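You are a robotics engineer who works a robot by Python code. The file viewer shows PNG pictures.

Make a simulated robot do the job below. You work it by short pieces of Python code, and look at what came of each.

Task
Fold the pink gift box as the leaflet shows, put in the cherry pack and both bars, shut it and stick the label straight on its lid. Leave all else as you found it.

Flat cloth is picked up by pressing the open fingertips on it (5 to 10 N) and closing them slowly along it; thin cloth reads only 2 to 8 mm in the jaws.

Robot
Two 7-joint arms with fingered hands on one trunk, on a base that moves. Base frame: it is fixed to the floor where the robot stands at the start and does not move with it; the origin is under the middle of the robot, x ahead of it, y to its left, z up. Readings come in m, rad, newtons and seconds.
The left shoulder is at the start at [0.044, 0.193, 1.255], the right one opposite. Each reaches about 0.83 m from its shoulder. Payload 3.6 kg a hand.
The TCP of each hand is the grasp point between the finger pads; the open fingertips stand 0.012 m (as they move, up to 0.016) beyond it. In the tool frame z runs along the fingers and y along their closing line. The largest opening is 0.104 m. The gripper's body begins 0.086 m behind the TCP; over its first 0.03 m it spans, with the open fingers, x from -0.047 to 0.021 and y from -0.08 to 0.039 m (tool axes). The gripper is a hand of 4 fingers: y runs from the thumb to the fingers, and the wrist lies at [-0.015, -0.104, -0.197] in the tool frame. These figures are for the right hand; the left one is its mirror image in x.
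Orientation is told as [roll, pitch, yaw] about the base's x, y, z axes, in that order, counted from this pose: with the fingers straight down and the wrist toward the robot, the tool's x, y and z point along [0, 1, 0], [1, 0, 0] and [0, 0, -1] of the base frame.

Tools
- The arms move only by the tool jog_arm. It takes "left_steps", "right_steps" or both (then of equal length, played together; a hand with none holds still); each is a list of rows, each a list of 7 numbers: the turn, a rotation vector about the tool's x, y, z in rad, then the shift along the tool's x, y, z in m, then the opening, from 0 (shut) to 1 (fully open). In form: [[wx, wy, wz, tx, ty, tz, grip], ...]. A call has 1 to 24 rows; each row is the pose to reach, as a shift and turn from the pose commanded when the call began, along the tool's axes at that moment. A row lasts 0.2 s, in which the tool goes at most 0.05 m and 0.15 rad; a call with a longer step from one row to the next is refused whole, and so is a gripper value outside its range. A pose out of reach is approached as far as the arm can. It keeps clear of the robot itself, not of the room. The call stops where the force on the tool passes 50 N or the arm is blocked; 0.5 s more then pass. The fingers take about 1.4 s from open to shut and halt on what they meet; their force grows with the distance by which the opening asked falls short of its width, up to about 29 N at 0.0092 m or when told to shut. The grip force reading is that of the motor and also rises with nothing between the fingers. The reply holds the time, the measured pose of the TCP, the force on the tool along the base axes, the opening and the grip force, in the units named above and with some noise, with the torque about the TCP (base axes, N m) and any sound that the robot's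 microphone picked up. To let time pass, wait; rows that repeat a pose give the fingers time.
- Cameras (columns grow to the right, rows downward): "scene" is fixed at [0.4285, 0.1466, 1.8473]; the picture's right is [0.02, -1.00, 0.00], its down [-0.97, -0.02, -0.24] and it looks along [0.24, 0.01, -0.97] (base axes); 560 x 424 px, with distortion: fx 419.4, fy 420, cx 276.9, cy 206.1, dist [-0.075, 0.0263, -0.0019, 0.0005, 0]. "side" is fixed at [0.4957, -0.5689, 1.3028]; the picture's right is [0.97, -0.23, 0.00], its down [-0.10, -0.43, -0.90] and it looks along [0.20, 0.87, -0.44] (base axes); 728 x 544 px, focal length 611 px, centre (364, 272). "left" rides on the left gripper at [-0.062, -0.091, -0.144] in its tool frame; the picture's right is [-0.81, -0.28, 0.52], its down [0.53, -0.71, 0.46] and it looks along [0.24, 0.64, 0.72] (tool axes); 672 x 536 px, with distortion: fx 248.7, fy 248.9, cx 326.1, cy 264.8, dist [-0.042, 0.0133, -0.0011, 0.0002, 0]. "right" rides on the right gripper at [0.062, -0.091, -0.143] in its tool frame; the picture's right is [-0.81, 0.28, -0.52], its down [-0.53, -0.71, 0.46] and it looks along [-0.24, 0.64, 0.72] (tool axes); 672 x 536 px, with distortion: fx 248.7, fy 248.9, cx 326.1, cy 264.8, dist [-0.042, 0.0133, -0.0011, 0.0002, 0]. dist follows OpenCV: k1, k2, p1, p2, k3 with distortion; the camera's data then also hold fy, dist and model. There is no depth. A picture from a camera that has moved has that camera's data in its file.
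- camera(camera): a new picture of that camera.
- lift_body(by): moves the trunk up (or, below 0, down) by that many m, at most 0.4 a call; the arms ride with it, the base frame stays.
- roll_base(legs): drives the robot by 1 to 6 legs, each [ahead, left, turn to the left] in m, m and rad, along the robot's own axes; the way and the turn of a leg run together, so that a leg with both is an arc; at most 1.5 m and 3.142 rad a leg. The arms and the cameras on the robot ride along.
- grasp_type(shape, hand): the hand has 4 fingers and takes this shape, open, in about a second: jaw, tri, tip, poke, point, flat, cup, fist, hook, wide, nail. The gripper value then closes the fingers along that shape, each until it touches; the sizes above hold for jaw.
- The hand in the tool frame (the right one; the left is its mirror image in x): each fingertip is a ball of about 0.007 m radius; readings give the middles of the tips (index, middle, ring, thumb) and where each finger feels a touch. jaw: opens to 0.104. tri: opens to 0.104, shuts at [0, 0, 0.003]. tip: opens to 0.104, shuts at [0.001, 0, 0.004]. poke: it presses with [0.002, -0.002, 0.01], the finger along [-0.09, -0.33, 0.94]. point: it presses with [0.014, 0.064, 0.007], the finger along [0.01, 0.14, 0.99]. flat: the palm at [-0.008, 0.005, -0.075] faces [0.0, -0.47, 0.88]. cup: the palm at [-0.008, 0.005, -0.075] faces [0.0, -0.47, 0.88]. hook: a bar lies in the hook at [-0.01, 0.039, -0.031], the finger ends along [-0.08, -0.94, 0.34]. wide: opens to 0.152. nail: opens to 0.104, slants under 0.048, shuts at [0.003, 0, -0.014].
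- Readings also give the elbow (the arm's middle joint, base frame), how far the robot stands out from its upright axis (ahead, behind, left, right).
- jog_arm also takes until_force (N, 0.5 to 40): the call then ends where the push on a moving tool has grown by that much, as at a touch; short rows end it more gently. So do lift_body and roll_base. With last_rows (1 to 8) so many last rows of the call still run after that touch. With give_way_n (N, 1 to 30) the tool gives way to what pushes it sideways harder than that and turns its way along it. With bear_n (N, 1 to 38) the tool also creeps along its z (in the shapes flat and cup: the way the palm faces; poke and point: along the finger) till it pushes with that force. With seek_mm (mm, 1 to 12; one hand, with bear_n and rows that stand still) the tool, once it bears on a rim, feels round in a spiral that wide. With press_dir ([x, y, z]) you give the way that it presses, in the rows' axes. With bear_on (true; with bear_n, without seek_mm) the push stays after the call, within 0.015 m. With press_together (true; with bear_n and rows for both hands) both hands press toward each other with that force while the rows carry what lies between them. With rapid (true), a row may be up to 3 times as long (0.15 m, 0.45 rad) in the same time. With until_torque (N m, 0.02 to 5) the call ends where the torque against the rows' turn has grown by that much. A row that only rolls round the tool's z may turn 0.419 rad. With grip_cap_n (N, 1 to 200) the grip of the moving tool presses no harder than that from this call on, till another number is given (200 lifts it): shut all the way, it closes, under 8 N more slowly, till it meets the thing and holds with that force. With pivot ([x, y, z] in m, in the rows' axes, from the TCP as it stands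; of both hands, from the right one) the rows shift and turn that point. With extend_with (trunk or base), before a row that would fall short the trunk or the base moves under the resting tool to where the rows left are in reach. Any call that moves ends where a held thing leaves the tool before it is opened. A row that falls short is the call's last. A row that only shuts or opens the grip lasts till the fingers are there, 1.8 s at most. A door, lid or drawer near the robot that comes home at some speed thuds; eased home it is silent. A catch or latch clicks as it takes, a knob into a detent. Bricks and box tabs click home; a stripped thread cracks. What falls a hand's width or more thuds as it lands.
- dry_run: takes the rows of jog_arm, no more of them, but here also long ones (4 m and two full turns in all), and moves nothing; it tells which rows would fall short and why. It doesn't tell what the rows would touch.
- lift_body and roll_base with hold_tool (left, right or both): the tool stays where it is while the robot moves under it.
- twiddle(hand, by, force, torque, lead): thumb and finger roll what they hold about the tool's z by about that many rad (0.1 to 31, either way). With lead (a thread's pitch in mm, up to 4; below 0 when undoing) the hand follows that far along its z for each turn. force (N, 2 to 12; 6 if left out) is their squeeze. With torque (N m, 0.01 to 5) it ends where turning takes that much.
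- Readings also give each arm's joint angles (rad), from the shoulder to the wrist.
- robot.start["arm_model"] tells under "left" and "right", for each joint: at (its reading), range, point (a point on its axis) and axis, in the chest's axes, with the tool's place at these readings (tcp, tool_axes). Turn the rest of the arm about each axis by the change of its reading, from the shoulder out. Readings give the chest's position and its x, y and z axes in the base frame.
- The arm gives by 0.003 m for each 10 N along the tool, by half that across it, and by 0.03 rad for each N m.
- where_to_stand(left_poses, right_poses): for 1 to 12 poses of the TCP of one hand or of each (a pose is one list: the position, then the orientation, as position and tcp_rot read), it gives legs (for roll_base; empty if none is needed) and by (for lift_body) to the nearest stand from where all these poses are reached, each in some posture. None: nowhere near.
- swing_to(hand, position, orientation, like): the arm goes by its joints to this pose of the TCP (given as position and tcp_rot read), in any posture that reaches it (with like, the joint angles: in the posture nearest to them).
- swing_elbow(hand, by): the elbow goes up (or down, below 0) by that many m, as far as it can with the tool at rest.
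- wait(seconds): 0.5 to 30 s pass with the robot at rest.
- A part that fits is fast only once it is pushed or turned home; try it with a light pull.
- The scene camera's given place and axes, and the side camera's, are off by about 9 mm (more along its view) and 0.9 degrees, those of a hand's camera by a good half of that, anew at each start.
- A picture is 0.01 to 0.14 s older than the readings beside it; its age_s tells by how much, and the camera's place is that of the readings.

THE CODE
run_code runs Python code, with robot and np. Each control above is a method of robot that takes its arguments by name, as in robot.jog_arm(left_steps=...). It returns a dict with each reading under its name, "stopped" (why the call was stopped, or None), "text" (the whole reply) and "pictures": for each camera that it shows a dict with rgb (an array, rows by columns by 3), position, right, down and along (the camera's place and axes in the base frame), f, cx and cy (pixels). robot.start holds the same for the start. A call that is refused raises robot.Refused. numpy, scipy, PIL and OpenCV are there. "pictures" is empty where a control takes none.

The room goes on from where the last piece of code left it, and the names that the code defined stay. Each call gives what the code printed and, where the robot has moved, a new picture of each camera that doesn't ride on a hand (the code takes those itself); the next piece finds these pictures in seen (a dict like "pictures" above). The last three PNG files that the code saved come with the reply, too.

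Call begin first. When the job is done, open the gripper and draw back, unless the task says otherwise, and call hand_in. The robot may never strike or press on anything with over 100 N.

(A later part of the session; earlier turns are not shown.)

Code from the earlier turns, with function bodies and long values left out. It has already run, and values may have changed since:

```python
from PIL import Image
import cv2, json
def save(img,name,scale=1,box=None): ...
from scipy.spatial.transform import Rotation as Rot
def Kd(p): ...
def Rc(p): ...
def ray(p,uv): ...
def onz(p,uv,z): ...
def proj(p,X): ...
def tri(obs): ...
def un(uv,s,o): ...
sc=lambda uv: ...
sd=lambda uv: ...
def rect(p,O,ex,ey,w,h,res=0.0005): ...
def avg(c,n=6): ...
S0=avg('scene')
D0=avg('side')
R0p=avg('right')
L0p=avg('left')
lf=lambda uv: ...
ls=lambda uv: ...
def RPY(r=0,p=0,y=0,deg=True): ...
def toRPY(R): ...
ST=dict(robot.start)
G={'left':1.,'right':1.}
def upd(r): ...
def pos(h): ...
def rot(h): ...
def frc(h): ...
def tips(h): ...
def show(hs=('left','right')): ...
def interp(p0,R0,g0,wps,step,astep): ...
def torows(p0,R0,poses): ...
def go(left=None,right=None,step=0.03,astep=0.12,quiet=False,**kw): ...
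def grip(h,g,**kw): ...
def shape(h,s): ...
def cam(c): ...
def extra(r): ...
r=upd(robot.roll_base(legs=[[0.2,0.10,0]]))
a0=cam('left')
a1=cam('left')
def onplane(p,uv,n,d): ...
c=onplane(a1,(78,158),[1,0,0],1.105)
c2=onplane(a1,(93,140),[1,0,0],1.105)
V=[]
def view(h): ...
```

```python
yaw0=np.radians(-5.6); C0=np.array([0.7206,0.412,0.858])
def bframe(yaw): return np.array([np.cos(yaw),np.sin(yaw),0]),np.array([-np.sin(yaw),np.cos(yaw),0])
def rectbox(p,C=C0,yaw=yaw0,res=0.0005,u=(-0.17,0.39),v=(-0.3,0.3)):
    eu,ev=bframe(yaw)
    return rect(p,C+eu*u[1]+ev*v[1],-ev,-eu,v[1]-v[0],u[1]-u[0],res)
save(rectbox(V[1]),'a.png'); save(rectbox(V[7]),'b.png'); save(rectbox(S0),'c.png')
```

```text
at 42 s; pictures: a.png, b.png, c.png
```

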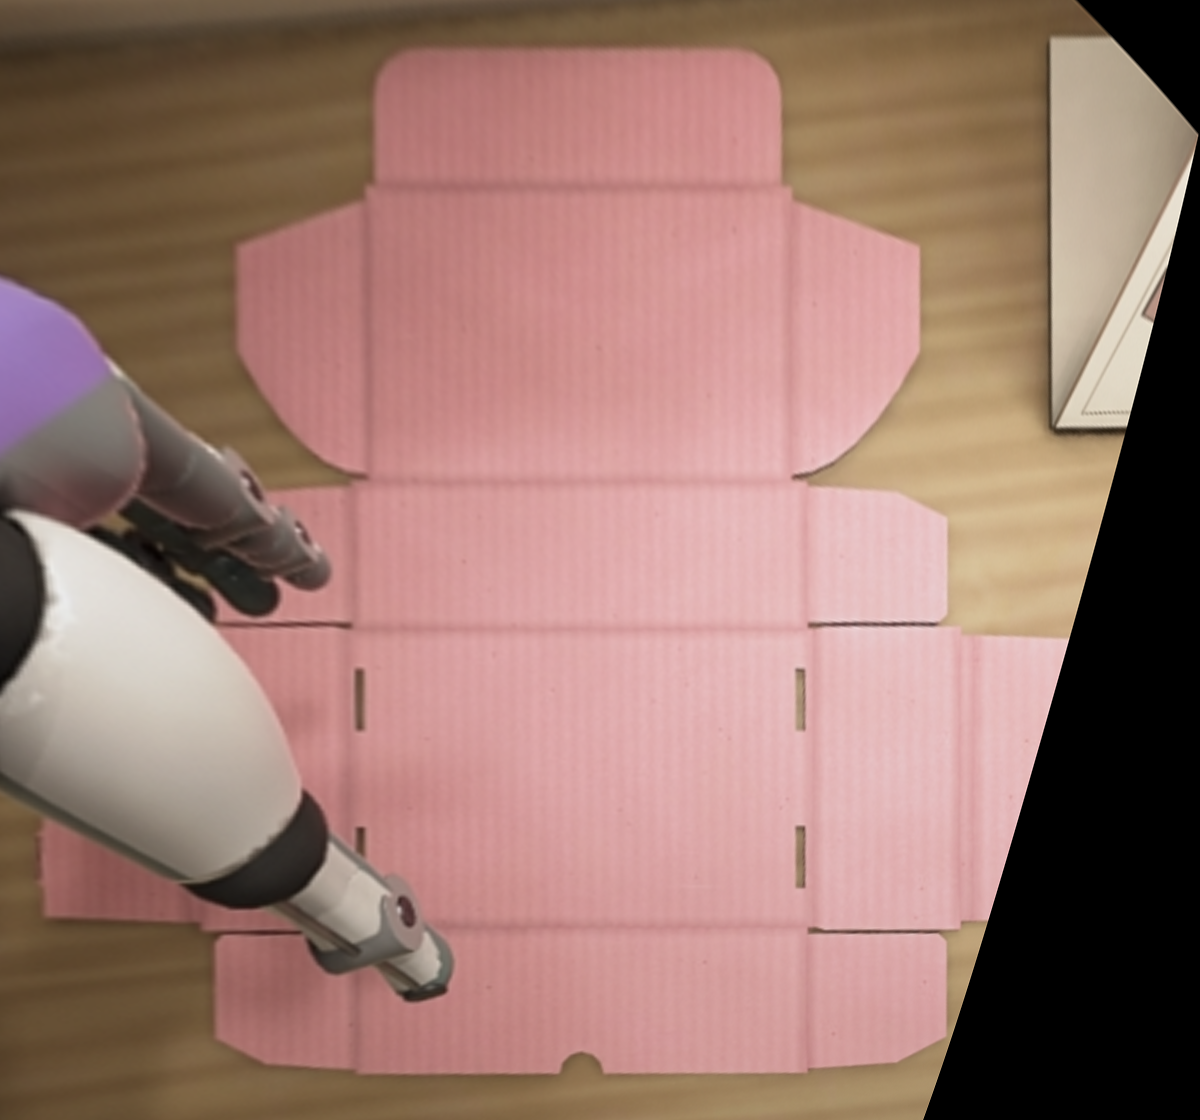

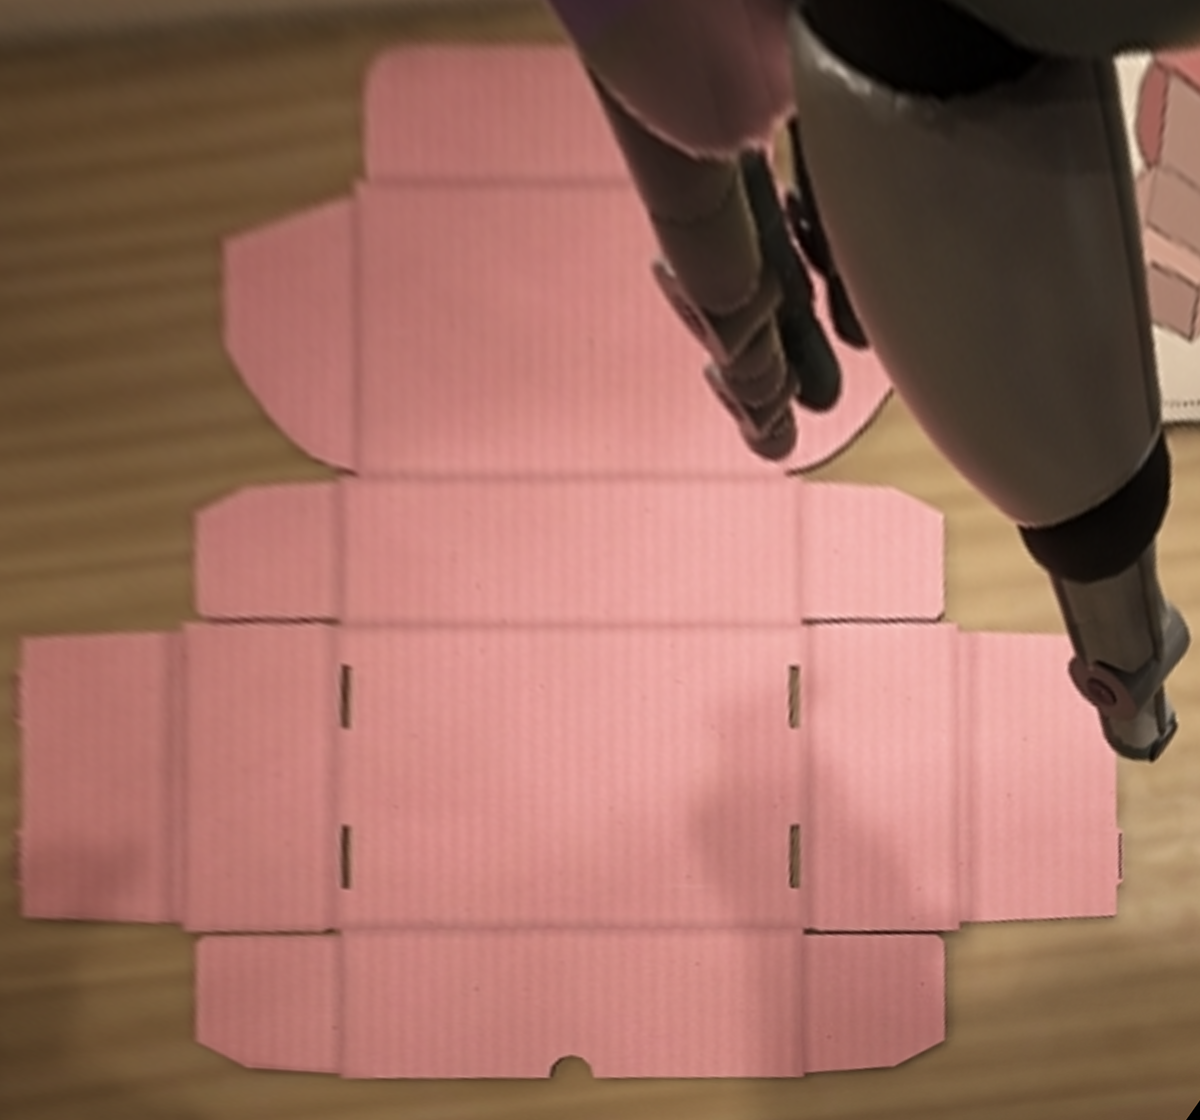

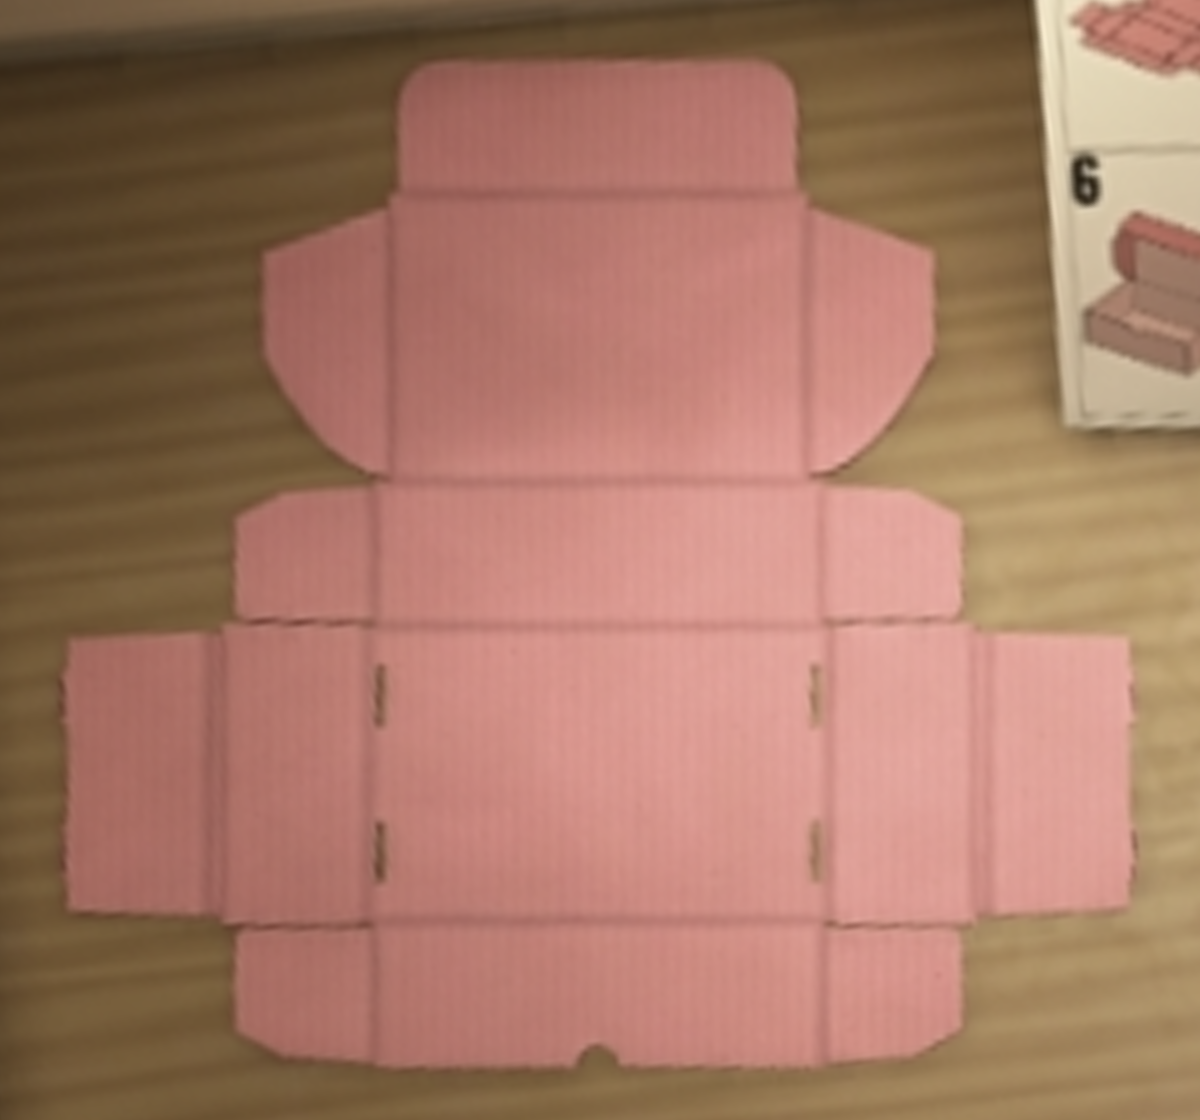

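```python
from scipy.optimize import least_squares
from scipy.ndimage import map_coordinates
# edges of one half: (p0,p1,outward normal) in mm, (u,|v|); one free offset each
ED=[((-147.5,15),(-147.5,108),(-1,0)),((-85,183),(-125,183),(0,1)),((85,183),(125,183),(0,1)),
((-144.6,118),(-142.3,154),(-1,0.06)),((144.6,118),(142.3,154),(1,0.06)),((-140,162.5),(-131.5,179),(-.89,.45)),((140,162.5),(131.5,179),(.89,.45)),
((-71.3,202),(-69.2,262),(-1,.035)),((71.3,202),(69.2,262),(1,.035)),((-20,268),(20,268),(0,1)),
((218,169.5),(262,169.5),(0,1)),((268,164),(286,112),(.945,.327)),((300,102),(342,102),(0,1)),((365,0),(365,80),(1,0)),
((28,107.5),(52,107.5),(0,1)),((-28,107.5),(-52,107.5),(0,1)),((28,112),(52,112),(0,-1)),((-28,112),(-52,112),(0,-1))]
SM=[]
for k,(a,b,n) in enumerate(ED):
    a=np.array(a,float);b=np.array(b,float);n=np.array(n,float);n/=np.linalg.norm(n)
    m=max(3,int(np.linalg.norm(b-a)/8))
    for s in(1,-1):
        for t in np.linspace(0,1,m): SM.append((k,*((a+(b-a)*t)*[1,s]/1000),*(n*[1,s])))
SM=np.array(SM)
S0['hand']='scene';D0['hand']='side';R0p['hand']='right';L0p['hand']='left'
VV=V+[S0,D0,R0p,L0p]
CAL={c:np.zeros(6) for c in['left','right','scene','side']}
def fix(p,c=None,cal=None):
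    c=c or p['hand']; x=(cal or CAL)[c]; R=Rc(p).T
    U,_,Vt=np.linalg.svd(R); R=U@Vt
    q=dict(p); q['position']=np.array(p['position'])+R@x[:3]; R=R@Rot.from_rotvec(x[3:]).as_matrix()
    q['right'],q['down'],q['along']=R.T; return q
def pj(p,X):
    Y=(X-p['position'])@Rc(p).T; K,d=Kd(p)
    x=Y[...,0]/Y[...,2]; y=Y[...,1]/Y[...,2]; r2=x*x+y*y; f=1+d[0]*r2+d[1]*r2*r2
    return np.stack([K[0,0]*(x*f+2*d[2]*x*y+d[3]*(r2+2*x*x))+K[0,2],K[1,1]*(y*f+d[2]*(r2+2*y*y)+2*d[3]*x*y)+K[1,2]],-1)
HM={}
m=np.zeros((536,672),np.uint8); cv2.fillPoly(m,[np.array([(0,195),(90,225),(150,200),(260,185),(335,245),(320,285),(335,340),(380,400),(350,420),(270,370),(225,340),(160,430),(50,536),(0,536)])],1); HM['left']=m
m=np.zeros((536,672),np.uint8); cv2.fillPoly(m,[np.array([(672,190),(570,215),(500,195),(395,180),(320,245),(340,285),(320,345),(275,400),(300,425),(380,380),(430,340),(510,430),(600,536),(672,536)])],1); HM['right']=m
def world(b,S,off):
    eu,ev=bframe(b[3]); uv=S[:,1:3]+S[:,3:5]*off[S[:,0].astype(int),None]
    return b[:3]+uv[:,:1]*eu+uv[:,1:]*ev, S[:,3:4]*eu+S[:,4:5]*ev
def detect(p,b,off,rng,slots):
    q=fix(p); X,N=world(b,SM,off); I=p['rgb'].astype(float); M=(I[...,0]+I[...,2])/2-I[...,1]
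    out=[]
    for i in range(len(SM)):
        sl=SM[i,0]>=14
        if sl and (not slots or p['hand'] in('scene','side')): continue
        rr=0.002 if sl else rng
        ts=np.linspace(-rr,rr,61); uv=pj(q,X[i]+ts[:,None]*N[i])
        if (X[i]-q['position'])@q['along']<0.03 or uv.min()<4 or uv[:,0].max()>I.shape[1]-5 or uv[:,1].max()>I.shape[0]-5: continue
        if p['hand'] in HM and HM[p['hand']][uv[:,1].astype(int),uv[:,0].astype(int)].any(): continue
        if sl and np.linalg.norm(uv[0]-uv[-1])<3.5: continue
        v=map_coordinates(M,[uv[:,1],uv[:,0]],order=1); hi=v[:6].mean(); lo=v[-6:].mean()
        if hi-lo<15 or hi<15: continue
        j=np.argmax(v<(hi+lo)/2)
        if j==0: continue
        s=(v[j-1]-(hi+lo)/2)/(v[j-1]-v[j]); out.append((i,*(uv[j-1]+(uv[j]-uv[j-1])*s)))
    return np.array(out)
b=np.array([*C0,yaw0]); b[1]+=0.006; off=np.zeros(len(ED)); names=list(CAL)
for it,(rng,slots) in enumerate([(0.018,False),(0.009,False),(0.007,True),(0.007,True)]):
    OB=[detect(p,b,off,rng,slots) for p in VV]
    def res(x,full=False):
        bb=x[:4]; of=x[4:4+len(ED)]; cal={c:x[4+len(ED)+6*i:][:6] for i,c in enumerate(names)}; pv=x[4+len(ED)+24:].reshape(-1,6); R=[]
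        for n,(p,o) in enumerate(zip(VV,OB)):
            if len(o)==0: R.append(np.zeros(0)); continue
            c=dict(cal); 
            if p['hand'] in HM: c[p['hand']]=cal[p['hand']]+pv[n]
            q=fix(p,cal=c); X,N=world(bb,SM[o[:,0].astype(int)],of); T=np.cross(N,[0,0,1.])
            a=pj(q,X); t=pj(q,X+0.001*T)-a; t/=np.linalg.norm(t,axis=1)[:,None]; d=o[:,1:]-a
            R.append((d[:,0]*t[:,1]-d[:,1]*t[:,0])/0.5)
        if full: return R
        pr=[cal[c]/np.array([.005]*3+[.008]*3)/(1 if c in HM else 1.8) for c in names]
        return np.concatenate(R+pr+[of/0.003,(pv/np.array([.0003]*3+[.001]*3)).ravel()])
    x=np.concatenate([b,off]+[CAL[c] for c in names]+[np.zeros(6*len(VV))])
    s=least_squares(res,x,loss='soft_l1',x_scale=0.001,max_nfev=25); x=s.x
    b=x[:4]; off=x[4:4+len(ED)]; CAL={c:x[4+len(ED)+6*i:][:6] for i,c in enumerate(names)}
    print(it,b,np.degrees(b[3]),[(len(r),round(float(np.median(abs(r))*.5),2)) for r in res(x,True) if len(r)])
print(off*1000); print(CAL)
```

```text
0 [ 0.717   0.419   0.8647 -0.0944] -5.406407814532484 [(113, 0.1), (105, 0.12), (105, 0.13), (71, 0.3), (84, 0.15), (91, 0.11), (118, 0.12), (108, 0.1), (77, 0.1), (88, 0.09), (98, 0.11), (156, 0.08), (126, 0.12), (82, 0.14), (40, 0.11)]
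1 [ 0.7169  0.419   0.8641 -0.0949] -5.438676691636371 [(119, 0.08), (111, 0.1), (111, 0.08), (90, 0.11), (93, 0.08), (95, 0.09), (129, 0.06), (112, 0.09), (86, 0.05), (95, 0.1), (100, 0.07), (159, 0.06), (133, 0.07), (97, 0.1), (75, 0.09)]
2 [ 0.7169  0.419   0.8639 -0.0951] -5.450051810844229 [(120, 0.07), (126, 0.08), (112, 0.06), (98, 0.09), (107, 0.08), (108, 0.08), (129, 0.07), (114, 0.08), (94, 0.05), (105, 0.1), (112, 0.06), (160, 0.05), (134, 0.06), (99, 0.09), (67, 0.08)]
3 [ 0.717   0.419   0.8639 -0.0951] -5.45023182620776 [(120, 0.07), (126, 0.08), (112, 0.07), (98, 0.09), (107, 0.08), (109, 0.08), (129, 0.07), (114, 0.08), (94, 0.05), (105, 0.1), (112, 0.06), (160, 0.05), (134, 0.06), (99, 0.09), (67, 0.08)]
[-0.8268 -0.1513 -0.1544 -0.3579  0.8086 -0.7834  0.5299 -0.8352  0.5023 -0.7436 -0.8167 -2.3366 -1.9022 -5.6216 -0.1894 -0.1985  0.1781  0.1619]
{'left': array([-0.0005, -0.0001, -0.0048, -0.0106,  0.0055,  0.0033]), 'right': array([-0.0019,  0.0016, -0.003 , -0.0046,  0.0013, -0.0035]), 'scene': array([-0.0024,  0.005 , -0.0117,  0.0008, -0.0024, -0.0017]), 'side': array([-0.004 ,  0.    ,  0.0033,  0.0078,  0.0036, -0.0001])}
at 42 s; pictures: none, as the robot has not moved
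```

```python
B0=b.copy()
acc=0;wt=0
for p in V:
    q=fix(p); im=rectbox(q,B0[:3],B0[3],0.0005).astype(float)
    q2=dict(q); q2['rgb']=np.repeat(((1-HM[p['hand']])*255)[...,None],3,2).astype(np.uint8); mk=(rectbox(q2,B0[:3],B0[3],0.0005)[...,:1]>250)
    eu,ev=bframe(B0[3]); uu,vv=np.meshgrid(0.39-np.arange(im.shape[0])*.0005,0.3-np.arange(im.shape[1])*.0005,indexing='ij')
    d=np.linalg.norm(B0[:3]+uu[...,None]*eu+vv[...,None]*ev-q['position'],axis=2)[...,None]
    w=mk/d**4; acc=acc+im*w; wt=wt+w
mos=(acc/(wt+1e-9)).astype(np.uint8); save(mos,'a.png')
from scipy.ndimage import gaussian_filter1d as gf
from scipy.signal import find_peaks
def valleys(prof,c0,sg):
    d=gf(prof,14)-gf(prof,2); pk,_=find_peaks(d,height=1.5); return [(round((c0-i*.5),1),round(d[i],1)) for i in pk]
g=mos[...,1].astype(float)
row=lambda u:int((390-u)*2); col=lambda v:int((300-v)*2)
print('u creases',valleys(g[:,col(80):col(-80)].mean(1),390,1))
for nm,(a_,b_) in {'base':(20,-20),'front':(-90,-130),'back':(130,90),'lid':(270,170)}.items(): print(nm,valleys(g[row(a_):row(b_)].mean(0),300,1))
```

```text
u creases [(np.float64(380.0), np.float64(3.8)), (np.float64(363.5), np.float64(7.3)), (np.float64(292.0), np.float64(7.8)), (np.float64(147.5), np.float64(8.9)), (np.float64(75.0), np.float64(10.2)), (np.float64(-73.0), np.float64(9.7)), (np.float64(-148.0), np.float64(19.7))]
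base [(np.float64(269.5), np.float64(9.2)), (np.float64(195.5), np.float64(6.9)), (np.float64(188.5), np.float64(4.8)), (np.float64(158.0), np.float64(2.0)), (np.float64(115.5), np.float64(8.8)), (np.float64(41.0), np.float64(1.6)), (np.float64(33.5), np.float64(1.6)), (np.float64(18.0), np.float64(1.6)), (np.float64(10.5), np.float64(1.6)), (np.float64(-12.5), np.float64(1.8)), (np.float64(-20.5), np.float64(2.4)), (np.float64(-28.0), np.float64(1.6)), (np.float64(-35.5), np.float64(1.6)), (np.float64(-58.5), np.float64(1.5)), (np.float64(-74.0), np.float64(2.3)), (np.float64(-81.5), np.float64(2.3)), (np.float64(-89.5), np.float64(1.5)), (np.float64(-97.0), np.float64(1.9)), (np.float64(-116.5), np.float64(10.4)), (np.float64(-134.0), np.float64(1.6)), (np.float64(-141.5), np.float64(2.0)), (np.float64(-189.0), np.float64(7.4)), (np.float64(-195.5), np.float64(8.8)), (np.float64(-238.0), np.float64(2.6)), (np.float64(-245.0), np.float64(1.6)), (np.float64(-269.5), np.float64(9.8))]
front [(np.float64(184.5), np.float64(10.4)), (np.float64(152.5), np.float64(2.1)), (np.float64(112.0), np.float64(9.0)), (np.float64(20.5), np.float64(1.8)), (np.float64(13.0), np.float64(1.9)), (np.float64(-64.0), np.float64(1.9)), (np.float64(-71.5), np.float64(2.0)), (np.float64(-113.5), np.float64(9.6)), (np.float64(-130.5), np.float64(1.5)), (np.float64(-137.5), np.float64(2.3)), (np.float64(-169.0), np.float64(2.2)), (np.float64(-184.5), np.float64(13.2))]
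back [(np.float64(185.5), np.float64(10.9)), (np.float64(112.0), np.float64(10.6)), (np.float64(-12.0), np.float64(1.6)), (np.float64(-35.0), np.float64(1.8)), (np.float64(-42.5), np.float64(1.6)), (np.float64(-50.5), np.float64(1.7)), (np.float64(-112.0), np.float64(11.5)), (np.float64(-148.5), np.float64(1.5)), (np.float64(-156.0), np.float64(1.5)), (np.float64(-164.0), np.float64(1.7)), (np.float64(-184.5), np.float64(13.2))]
lid [(np.float64(171.0), np.float64(6.0)), (np.float64(104.0), np.float64(9.5)), (np.float64(-10.5), np.float64(1.5)), (np.float64(-56.5), np.float64(1.6)), (np.float64(-104.5), np.float64(10.1)), (np.float64(-170.5), np.float64(8.0)), (np.float64(-232.0), np.float64(39.7)), (np.float64(-299.0), np.float64(5.5))]
at 42 s; pictures: a.png
```

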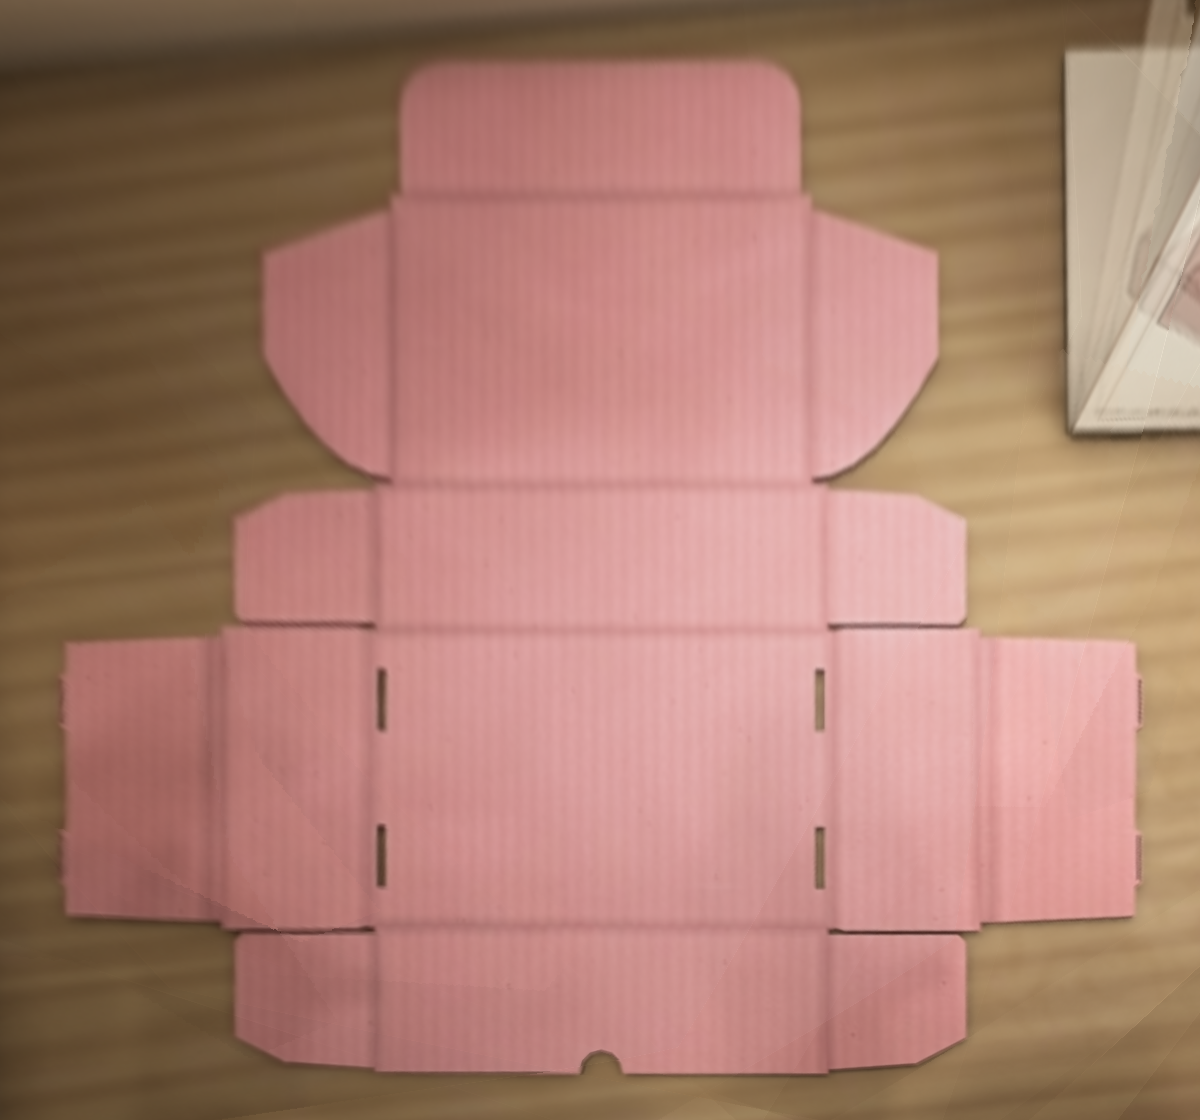

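```python
def cam(c,n=1):
    ps=[]
    for i in range(n):
        r=robot.camera(camera=c); upd({k:v for k,v in r.items() if k not in('stopped','text')}); ps.append(r['pictures'][c])
    p=dict(ps[-1]); p['hand']=c
    if n>1: p['rgb']=np.mean([q['rgb'] for q in ps],0).round().astype(np.uint8)
    return fix(p)
# panels: name -> (parent, hinge point(u,v), direction from hinge outward, polygon in blank mm)
def mir(pl): return [(u,-v) for u,v in pl]
PAN={'base':(None,None,None,[(-74,-116),(-74,116),(74,116),(74,-116)]),
'front':('base',(-74,0),(-1,0),[(-74,-112.5),(-74,112.5),(-147,112.5),(-147,10),(-140,8),(-136,0),(-140,-8),(-147,-10),(-147,-112.5)]),
'back':('base',(74,0),(1,0),[(74,-112.5),(74,112.5),(147,112.5),(147,-112.5)]),
'lid':('back',(147,0),(1,0),[(147,-104.2),(147,104.2),(291.3,104.2),(291.3,-104.2)]),
'tuck':('lid',(291.3,0),(1,0),[(291.3,-100),(291.3,100),(340,100),(353,94),(358.7,80),(358.7,-80),(353,-94),(340,-100)])}
for s,nm in((1,'L'),(-1,'R')):
    f=(lambda pl:pl) if s==1 else mir
    PAN['fe'+nm]=('front',(0,112.5*s),(0,s),f([(-77.5,112.5),(-77.5,179),(-81,182.8),(-129.5,182.8),(-141.5,158.5),(-144.5,112.5)]))
    PAN['be'+nm]=('back',(0,112.5*s),(0,s),f([(77.5,112.5),(77.5,179),(81,182.8),(129.5,182.8),(141.5,158.5),(144.5,112.5)]))
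    PAN['side'+nm]=('base',(0,116*s),(0,s),f([(-75.3,116),(75.3,116),(75.3,188.7),(-75.3,188.7)]))
    PAN['strip'+nm]=('side'+nm,(0,188.7*s),(0,s),f([(-71,188.7),(71,188.7),(71,195.5),(-71,195.5)]))
    PAN['in'+nm]=('strip'+nm,(0,195.5*s),(0,s),f([(-71,195.5),(71,195.5),(68.3,267.3),(-68.3,267.3)]))
    PAN['lf'+nm]=('lid',(0,104.2*s),(0,s),f([(150,104.2),(152,115),(160,130),(176,145),(211,168.7),(262.5,168.7),(284,104.2)]))
BOX={'x':B0[0]+0.0007,'y':B0[1],'z':B0[2],'yaw':np.degrees(B0[3]),**{k:0. for k in PAN if k!='base'}}
def Tbase(B=None):
    B=B or BOX; T=np.eye(4); T[:3,:3]=Rot.from_euler('xyz',[B.get('roll',0),B.get('pitch',0),B['yaw']],degrees=True).as_matrix(); T[:3,3]=[B['x'],B['y'],B['z']]; return T
HZ=-0.0013
def Tpan(k,B=None):
    B=B or BOX
    if k=='base': return Tbase(B)
    par,h,d,_=PAN[k]; ax=np.cross([d[0],d[1],0],[0,0,1.]); R=Rot.from_rotvec(ax*np.radians(B[k])).as_matrix(); h=np.array([h[0]/1000,h[1]/1000,HZ])
    T=np.eye(4); T[:3,:3]=R; T[:3,3]=h-R@h; return Tpan(par,B)@T
def PT(k,u,v,w=0,B=None): return (Tpan(k,B)@np.array([u/1000,v/1000,w/1000,1]))[:3]
def bw(u,v,w=0): return PT('base',u,v,w)
def wb(X,k='base'): return (np.c_[np.atleast_2d(X),np.ones(len(np.atleast_2d(X)))]@np.linalg.inv(Tpan(k)).T)[:,:3].squeeze()*1000
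def RB(r=0,p=0,y=0): return Rot.from_euler('z',BOX['yaw'],degrees=True).as_matrix()@RPY(r,p,y)
def overlay(p,B=None,s=2,box=None,keys=None,draw=True):
    im=Image.fromarray(p['rgb']); box=box or (0,0,im.width,im.height); im=im.crop(box); im=np.array(im.resize((int(im.width*s),int(im.height*s)),Image.BICUBIC))
    if draw:
      for k in keys or PAN:
        pl=np.array([PT(k,u,v,-1.3,B) for u,v in PAN[k][3]]); pl=np.vstack([pl,pl[:1]])
        X=np.vstack([np.linspace(pl[i],pl[i+1],6) for i in range(len(pl)-1)])
        Y=(X-p['position'])@Rc(p).T
        if Y[:,2].min()<0.02 or (np.abs(Y[:,:2]/Y[:,2:]).max()>3): continue
        uv=(pj(p,X)+.5-box[:2])*s-.5
        cv2.polylines(im,[(uv*16).astype(np.int32)],False,(0,255,255),1,cv2.LINE_AA,4)
    return im
def stack(ims,ax=1):
    m=max(i.shape[1-ax] for i in ims)
    return np.concatenate([np.pad(i,[(0,m-i.shape[0]) if ax==1 else (0,0),(0,m-i.shape[1]) if ax==0 else (0,0),(0,0)]) for i in ims],ax)
SCB=(40,20,320,290); SDB=(200,20,620,360)
def look(draw=True,hands=True):
    global I
    I={c:cam(c) for c in (['scene','side','left','right'] if hands else ['scene','side'])}
    save(stack([overlay(I['scene'],s=2.6,box=SCB,draw=draw),overlay(I['side'],s=2.06,box=SDB,draw=draw)]),'a.png')
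    if hands: save(stack([overlay(I['left'],s=1.2,draw=draw),overlay(I['right'],s=1.2,draw=draw)]),'b.png')
go(left=[([0.66,0.42,1.0],RPY(0,0,-10))],right=[([0.60,0.10,1.03],RPY(0,0,10))],step=0.04); show()
r=upd(robot.swing_elbow(hand='left',by=-0.08)); print(extra(r)); show('left'); print(ST['stands out'],ST['left_joint angles'])
```

```text
left p [0.6591 0.4214 1.0002] rpy [  0.1  -0.2 -10. ] F [-0.3  0.3 -0.8] w 0.1039 gf 0.1 elb [0.3053, 0.5597, 1.1026]
right p [0.6003 0.0997 1.0297] rpy [ 0.  -0.2  9.9] F [0.7 0.4 0. ] w 0.0973 gf 0.0 elb [0.5249, -0.2201, 1.2125]
[]
left p [0.6595 0.4211 1.0003] rpy [-0.1  0.1 -9.9] F [ 0.4 -0.2  0.4] w 0.1039 gf 0.1 elb [0.3247, 0.4917, 1.029]
[0.539, 0.26, 0.463, 0.38] [0.567, 0.677, 0.147, 2.054, 0.787, -1.618, 0.058]
at 47 s; pictures: scene, side
```

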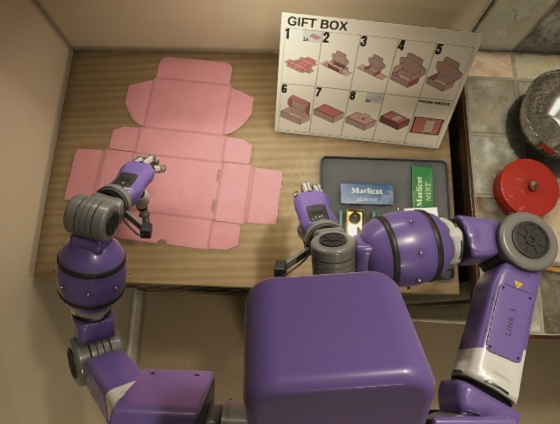

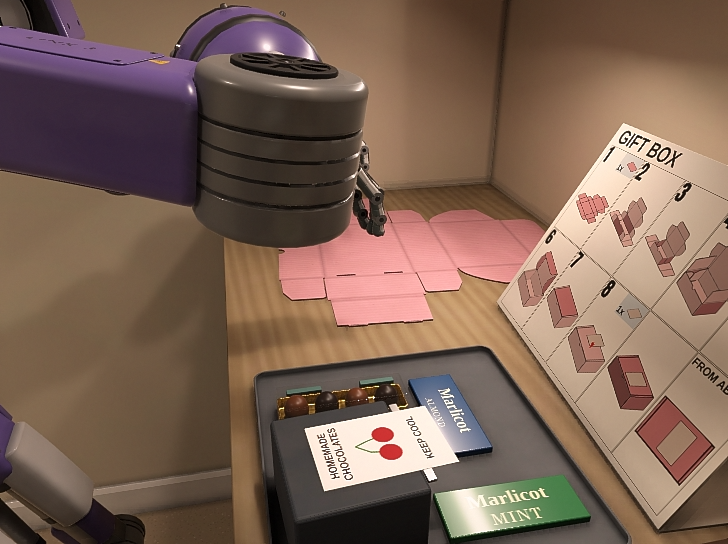

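```python
r=upd(robot.roll_base(legs=[[0.0,0.09,0]])); print(r['stopped'],extra(r),ST['robot x, y, heading'],ST['stands out']); show()
grip('left',0.3); print(ST['left_fingertips'])
go(left=[(bw(0,0,50),RB(0,0,-20))],step=0.03); show('left')
def touch(h,d,dist,f=3,step=0.002,**kw):
    d=np.array(d,float); d/=np.linalg.norm(d)
    return go(**{h:[(pos(h)+d*dist,None)]},step=step,until_force=f,**kw)
go(left=[(bw(0,0,20),RB(0,0,-20))],step=0.02)
r=touch('left',[0,0,-1],0.016,3,0.001); show('left'); print(tips('left')); print(r['text'])
look()
```

```text
None [] [0.2019, 0.1895, -0.001] [0.539, 0.26, 0.464, 0.379]
left p [0.6586 0.5122 0.9994] rpy [ -0.2   0.2 -10. ] F [-0.2  0.4 -0.2] w 0.1039 gf 0.0 elb [0.3244, 0.5826, 1.0316]
right p [0.6003 0.1902 1.0307] rpy [ 0.  -0.1 10. ] F [ 0.  -0.6  0.5] w 0.0973 gf 0.0 elb [0.5272, -0.134, 1.2115]
[[-0.0064, 0.0226, 0.0041], [0.0104, 0.023, 0.0046], [0.0269, 0.0228, -0.0001], [0.0001, -0.0236, 0.0024]]
left p [0.7179 0.4185 0.9152] rpy [  0.3   0.  -25.2] F [-0.2  0.4  0.3] w 0.0313 gf 0.0 elb [0.365, 0.5345, 1.0087]
  > ['left_touch: [-, -, -, [-0.005, -0.0278, 0.0121]]', "stopped in row 11 (left hand): the force on the tool changed by as much as was asked; the commanded pose now lies on the row's line, as far along as the tool got"]
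STOPPED stopped in row 11 (left hand): the force on the tool changed by as much as was asked; the commanded pose now lies on the row's line, as far along as the tool got
left p [0.7184 0.4188 0.8746] rpy [ -0.5   0.  -26. ] F [-0.8 -0.5  0.7] w 0.0312 gf 0.1 elb [0.356, 0.5283, 0.9994]
[[0.7359 0.4031 0.8706]
 [0.7436 0.4181 0.8699]
 [0.7507 0.433  0.8745]
 [0.6976 0.4284 0.8716]]
t: 57.8
left_position: [0.7184, 0.4188, 0.8746]
left_tcp_rot: [-0.008, 0.0, -0.453]
left_contact_force: [-0.8, -0.5, 0.7]
left_torque: [-0.02, 0.04, 0.02]
left_grip_width: 0.0312
left_grip_force: 0.1
left_shape: jaw
left_fingertips: [[-0.0064, 0.0226, 0.0041], [0.0104, 0.023, 0.0046], [0.0269, 0.0228, -0.0001], [-0.0004, -0.0229, 0.003]]
left_touch: [-, -, -, [-0.005, -0.0278, 0.0121]]
left_joint angles: [0.644, 0.499, -0.18, 1.7, 0.705, -1.276, -0.216]
left_elbow: [0.356, 0.5283, 0.9994]
right_position: [0.6002, 0.1898, 1.0307]
right_tcp_rot: [0.0, -0.002, 0.173]
right_contact_force: [0.4, 0.0, 0.5]
right_torque: [0.04, 0.0, 0.01]
right_grip_width: 0.0973
right_grip_force: 0.0
right_shape: jaw
right_fingertips: [[0.006, 0.0569, 0.0027], [-0.0106, 0.0586, 0.0034], [-0.0275, 0.059, -0.0003], [-0.0001, -0.0603, 0.0012]]
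right_joint angles: [1.744, 0.515, -1.524, 2.285, 0.798, -1.635, 1.545]
right_elbow: [0.5272, -0.134, 1.2115]
left joints allow a turn about the tool's z of: [1.92, -3.316]
trunk travel left (down, up): [-0.48, 0.056]
robot x, y, heading: [0.2019, 0.1897, -0.001]
stands out: [0.586, 0.26, 0.407, 0.38]
chest position: [0.2231, 0.1888, 1.2605]
chest axes: [[0.9463, 0.0016, -0.3234], [-0.0017, 1.0, 0.0], [0.3234, 0.0005, 0.9463]]
stopped in row 11 (left hand): the force on the tool changed by as much as was asked; the commanded pose now lies on the row's line, as far along as the tool got
at 58 s; pictures: scene, side, a.png, b.png
```

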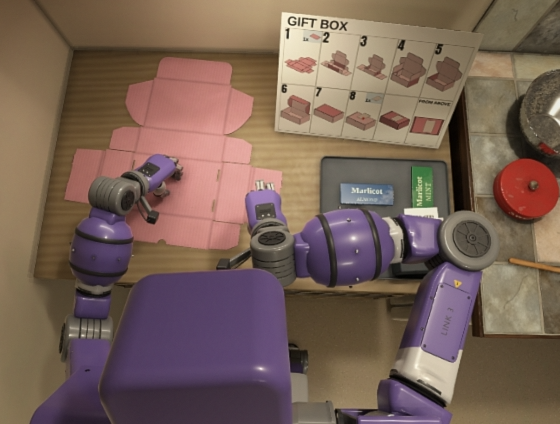

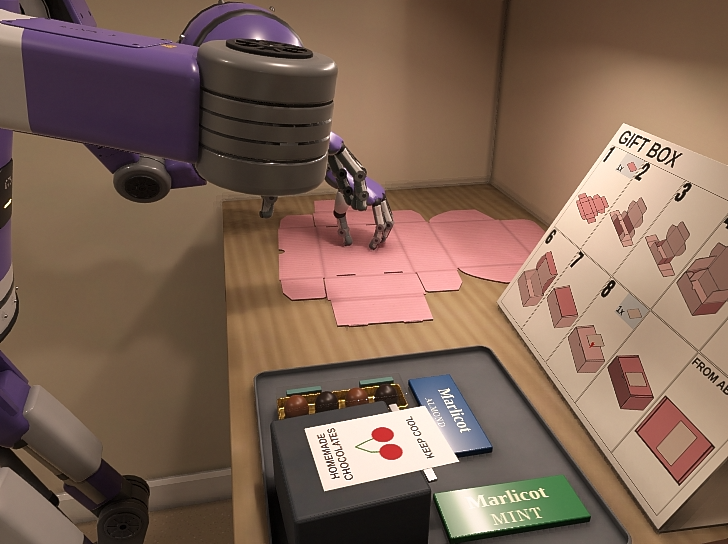

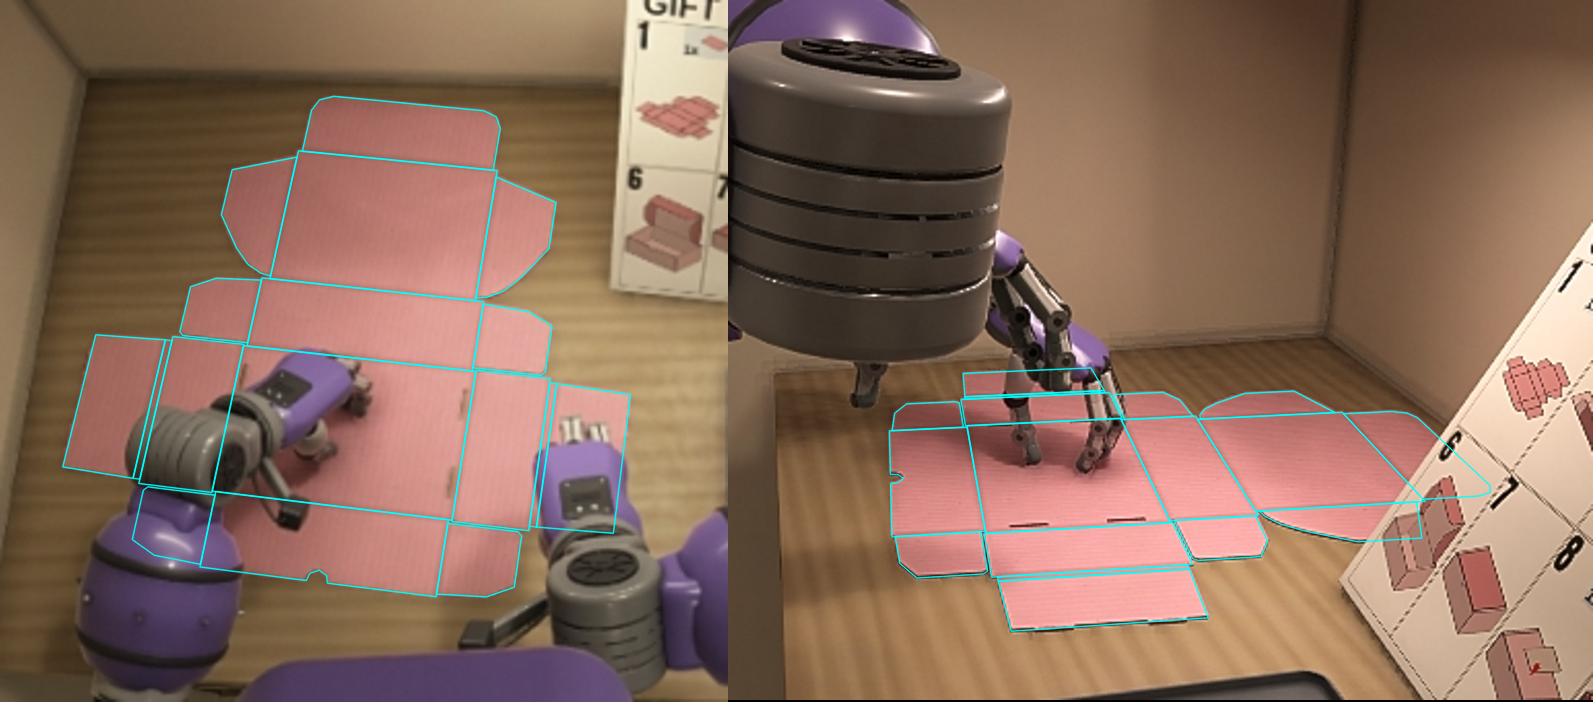

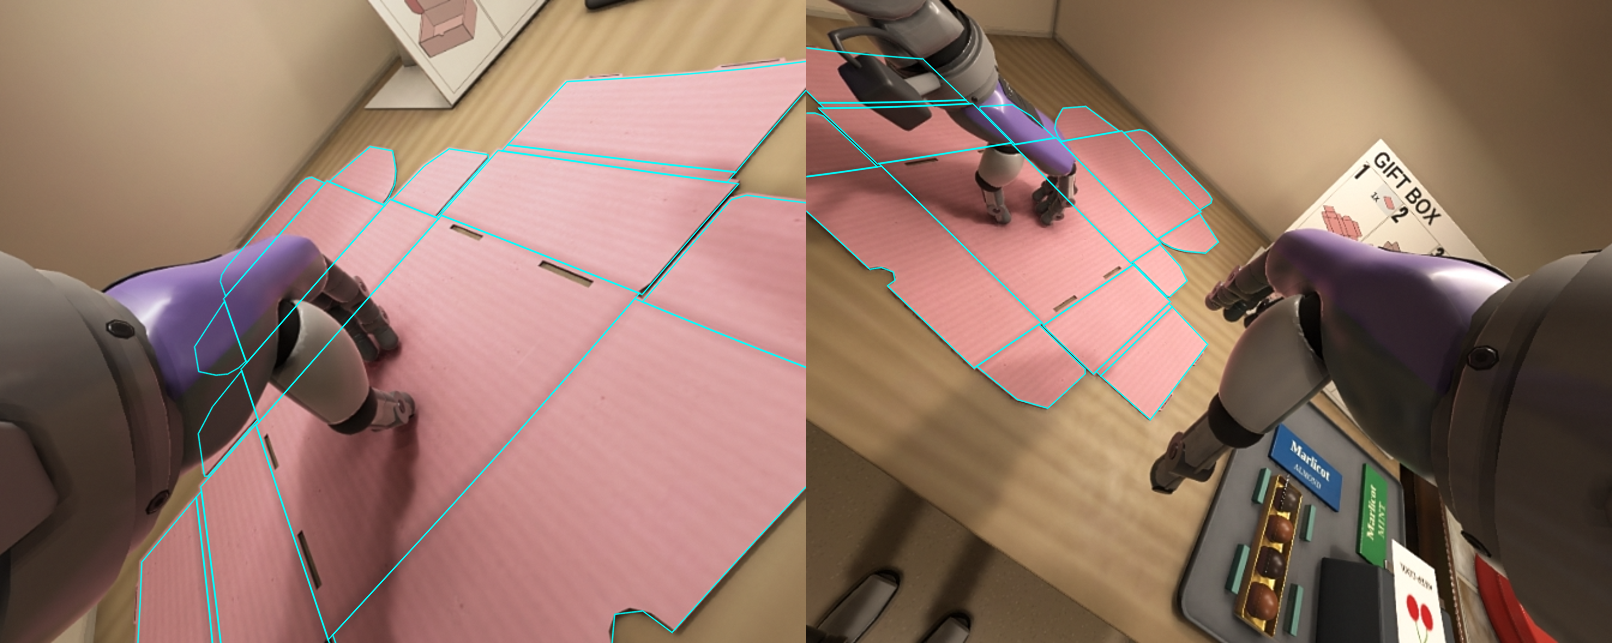

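```python
go(left=[(pos('left')+[0,0,0.02],None)],step=0.02); grip('left',0.2)
go(left=[(bw(35,65,18),RB(0,0,-35))],step=0.02)
def hold(h,n,rows=6,**kw):
    r=upd(robot.jog_arm(**{h+'_steps':[[0,0,0,0,0,0,G[h]]]*rows},bear_n=n,bear_on=True,**kw)); print('  >',extra(r)); return r
touch('left',[0,0,-1],0.012,2,0.001,quiet=True); hold('left',6); show('left')
shape('right','nail'); grip('right',0.42); print(ST['right_fingertips'])
go(right=[(bw(-132,-75,60),RB(0,-4,0))],step=0.035); show()
go(right=[(bw(-132,-75,15),RB(0,-4,0))],step=0.02)
r=touch('right',[0,0,-1],0.02,2,0.001); show(); print(wb(tips('right')))
look()
```

```text
> ['left_still pressing with: 6', 'left_touch: [[-0.0099, 0.0171, 0.0122], -, -, [-0.0043, -0.0193, 0.0115]]']
left p [0.7588 0.4803 0.8746] rpy [ -0.1  -0.3 -39.9] F [ 0.3 -0.8  6.9] w 0.0201 gf 0.0 elb [0.4007, 0.5466, 1.0413]
  > ['left_still pressing with: 6', 'left_touch: [[-0.01, 0.0177, 0.0117], -, -, [-0.0039, -0.0225, 0.0122]]']
[[0.0014, 0.0279, -0.0143], [-0.0095, -0.0036, -0.0468], [-0.0246, -0.0073, -0.0551], [0.0011, -0.0287, -0.0149]]
  > ['left_still pressing with: 6', 'left_touch: [-, -, -, [-0.0041, -0.0228, 0.0121]]']
left p [0.7586 0.4809 0.8747] rpy [ -0.1  -0.2 -39.9] F [ 1.4 -0.1  7.2] w 0.0207 gf 0.0 elb [0.4004, 0.5453, 1.0398]
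right p [0.5774 0.3589 0.9256] rpy [ 0.1 -3.7 -5.2] F [ 0.5 -0.4 -0.1] w 0.0436 gf 0.0 elb [0.5154, 0.0704, 1.1219]
  > ['left_still pressing with: 6', 'left_touch: [-, -, -, [-0.0045, -0.0223, 0.012]]']
  > ['left_still pressing with: 6', 'left_touch: [-, -, -, [-0.0043, -0.0222, 0.0131]]']
left p [0.7586 0.4809 0.8748] rpy [ -0.1  -0.2 -39.9] F [-0.2 -0.1  7.1] w 0.0201 gf 0.1 elb [0.4045, 0.5448, 1.0399]
right p [0.5801 0.3559 0.8596] rpy [-0.1 -4.2 -5.8] F [ 0.6 -0.3  0. ] w 0.0436 gf 0.0 elb [0.4744, 0.0629, 1.0533]
[[-104.1728  -74.6459   12.062 ]
 [-138.0535  -85.3145   42.1551]
 [-142.4467 -100.3807   50.1739]
 [-161.9657  -74.4057    8.4795]]
at 77 s; pictures: scene, side, a.png, b.png
```

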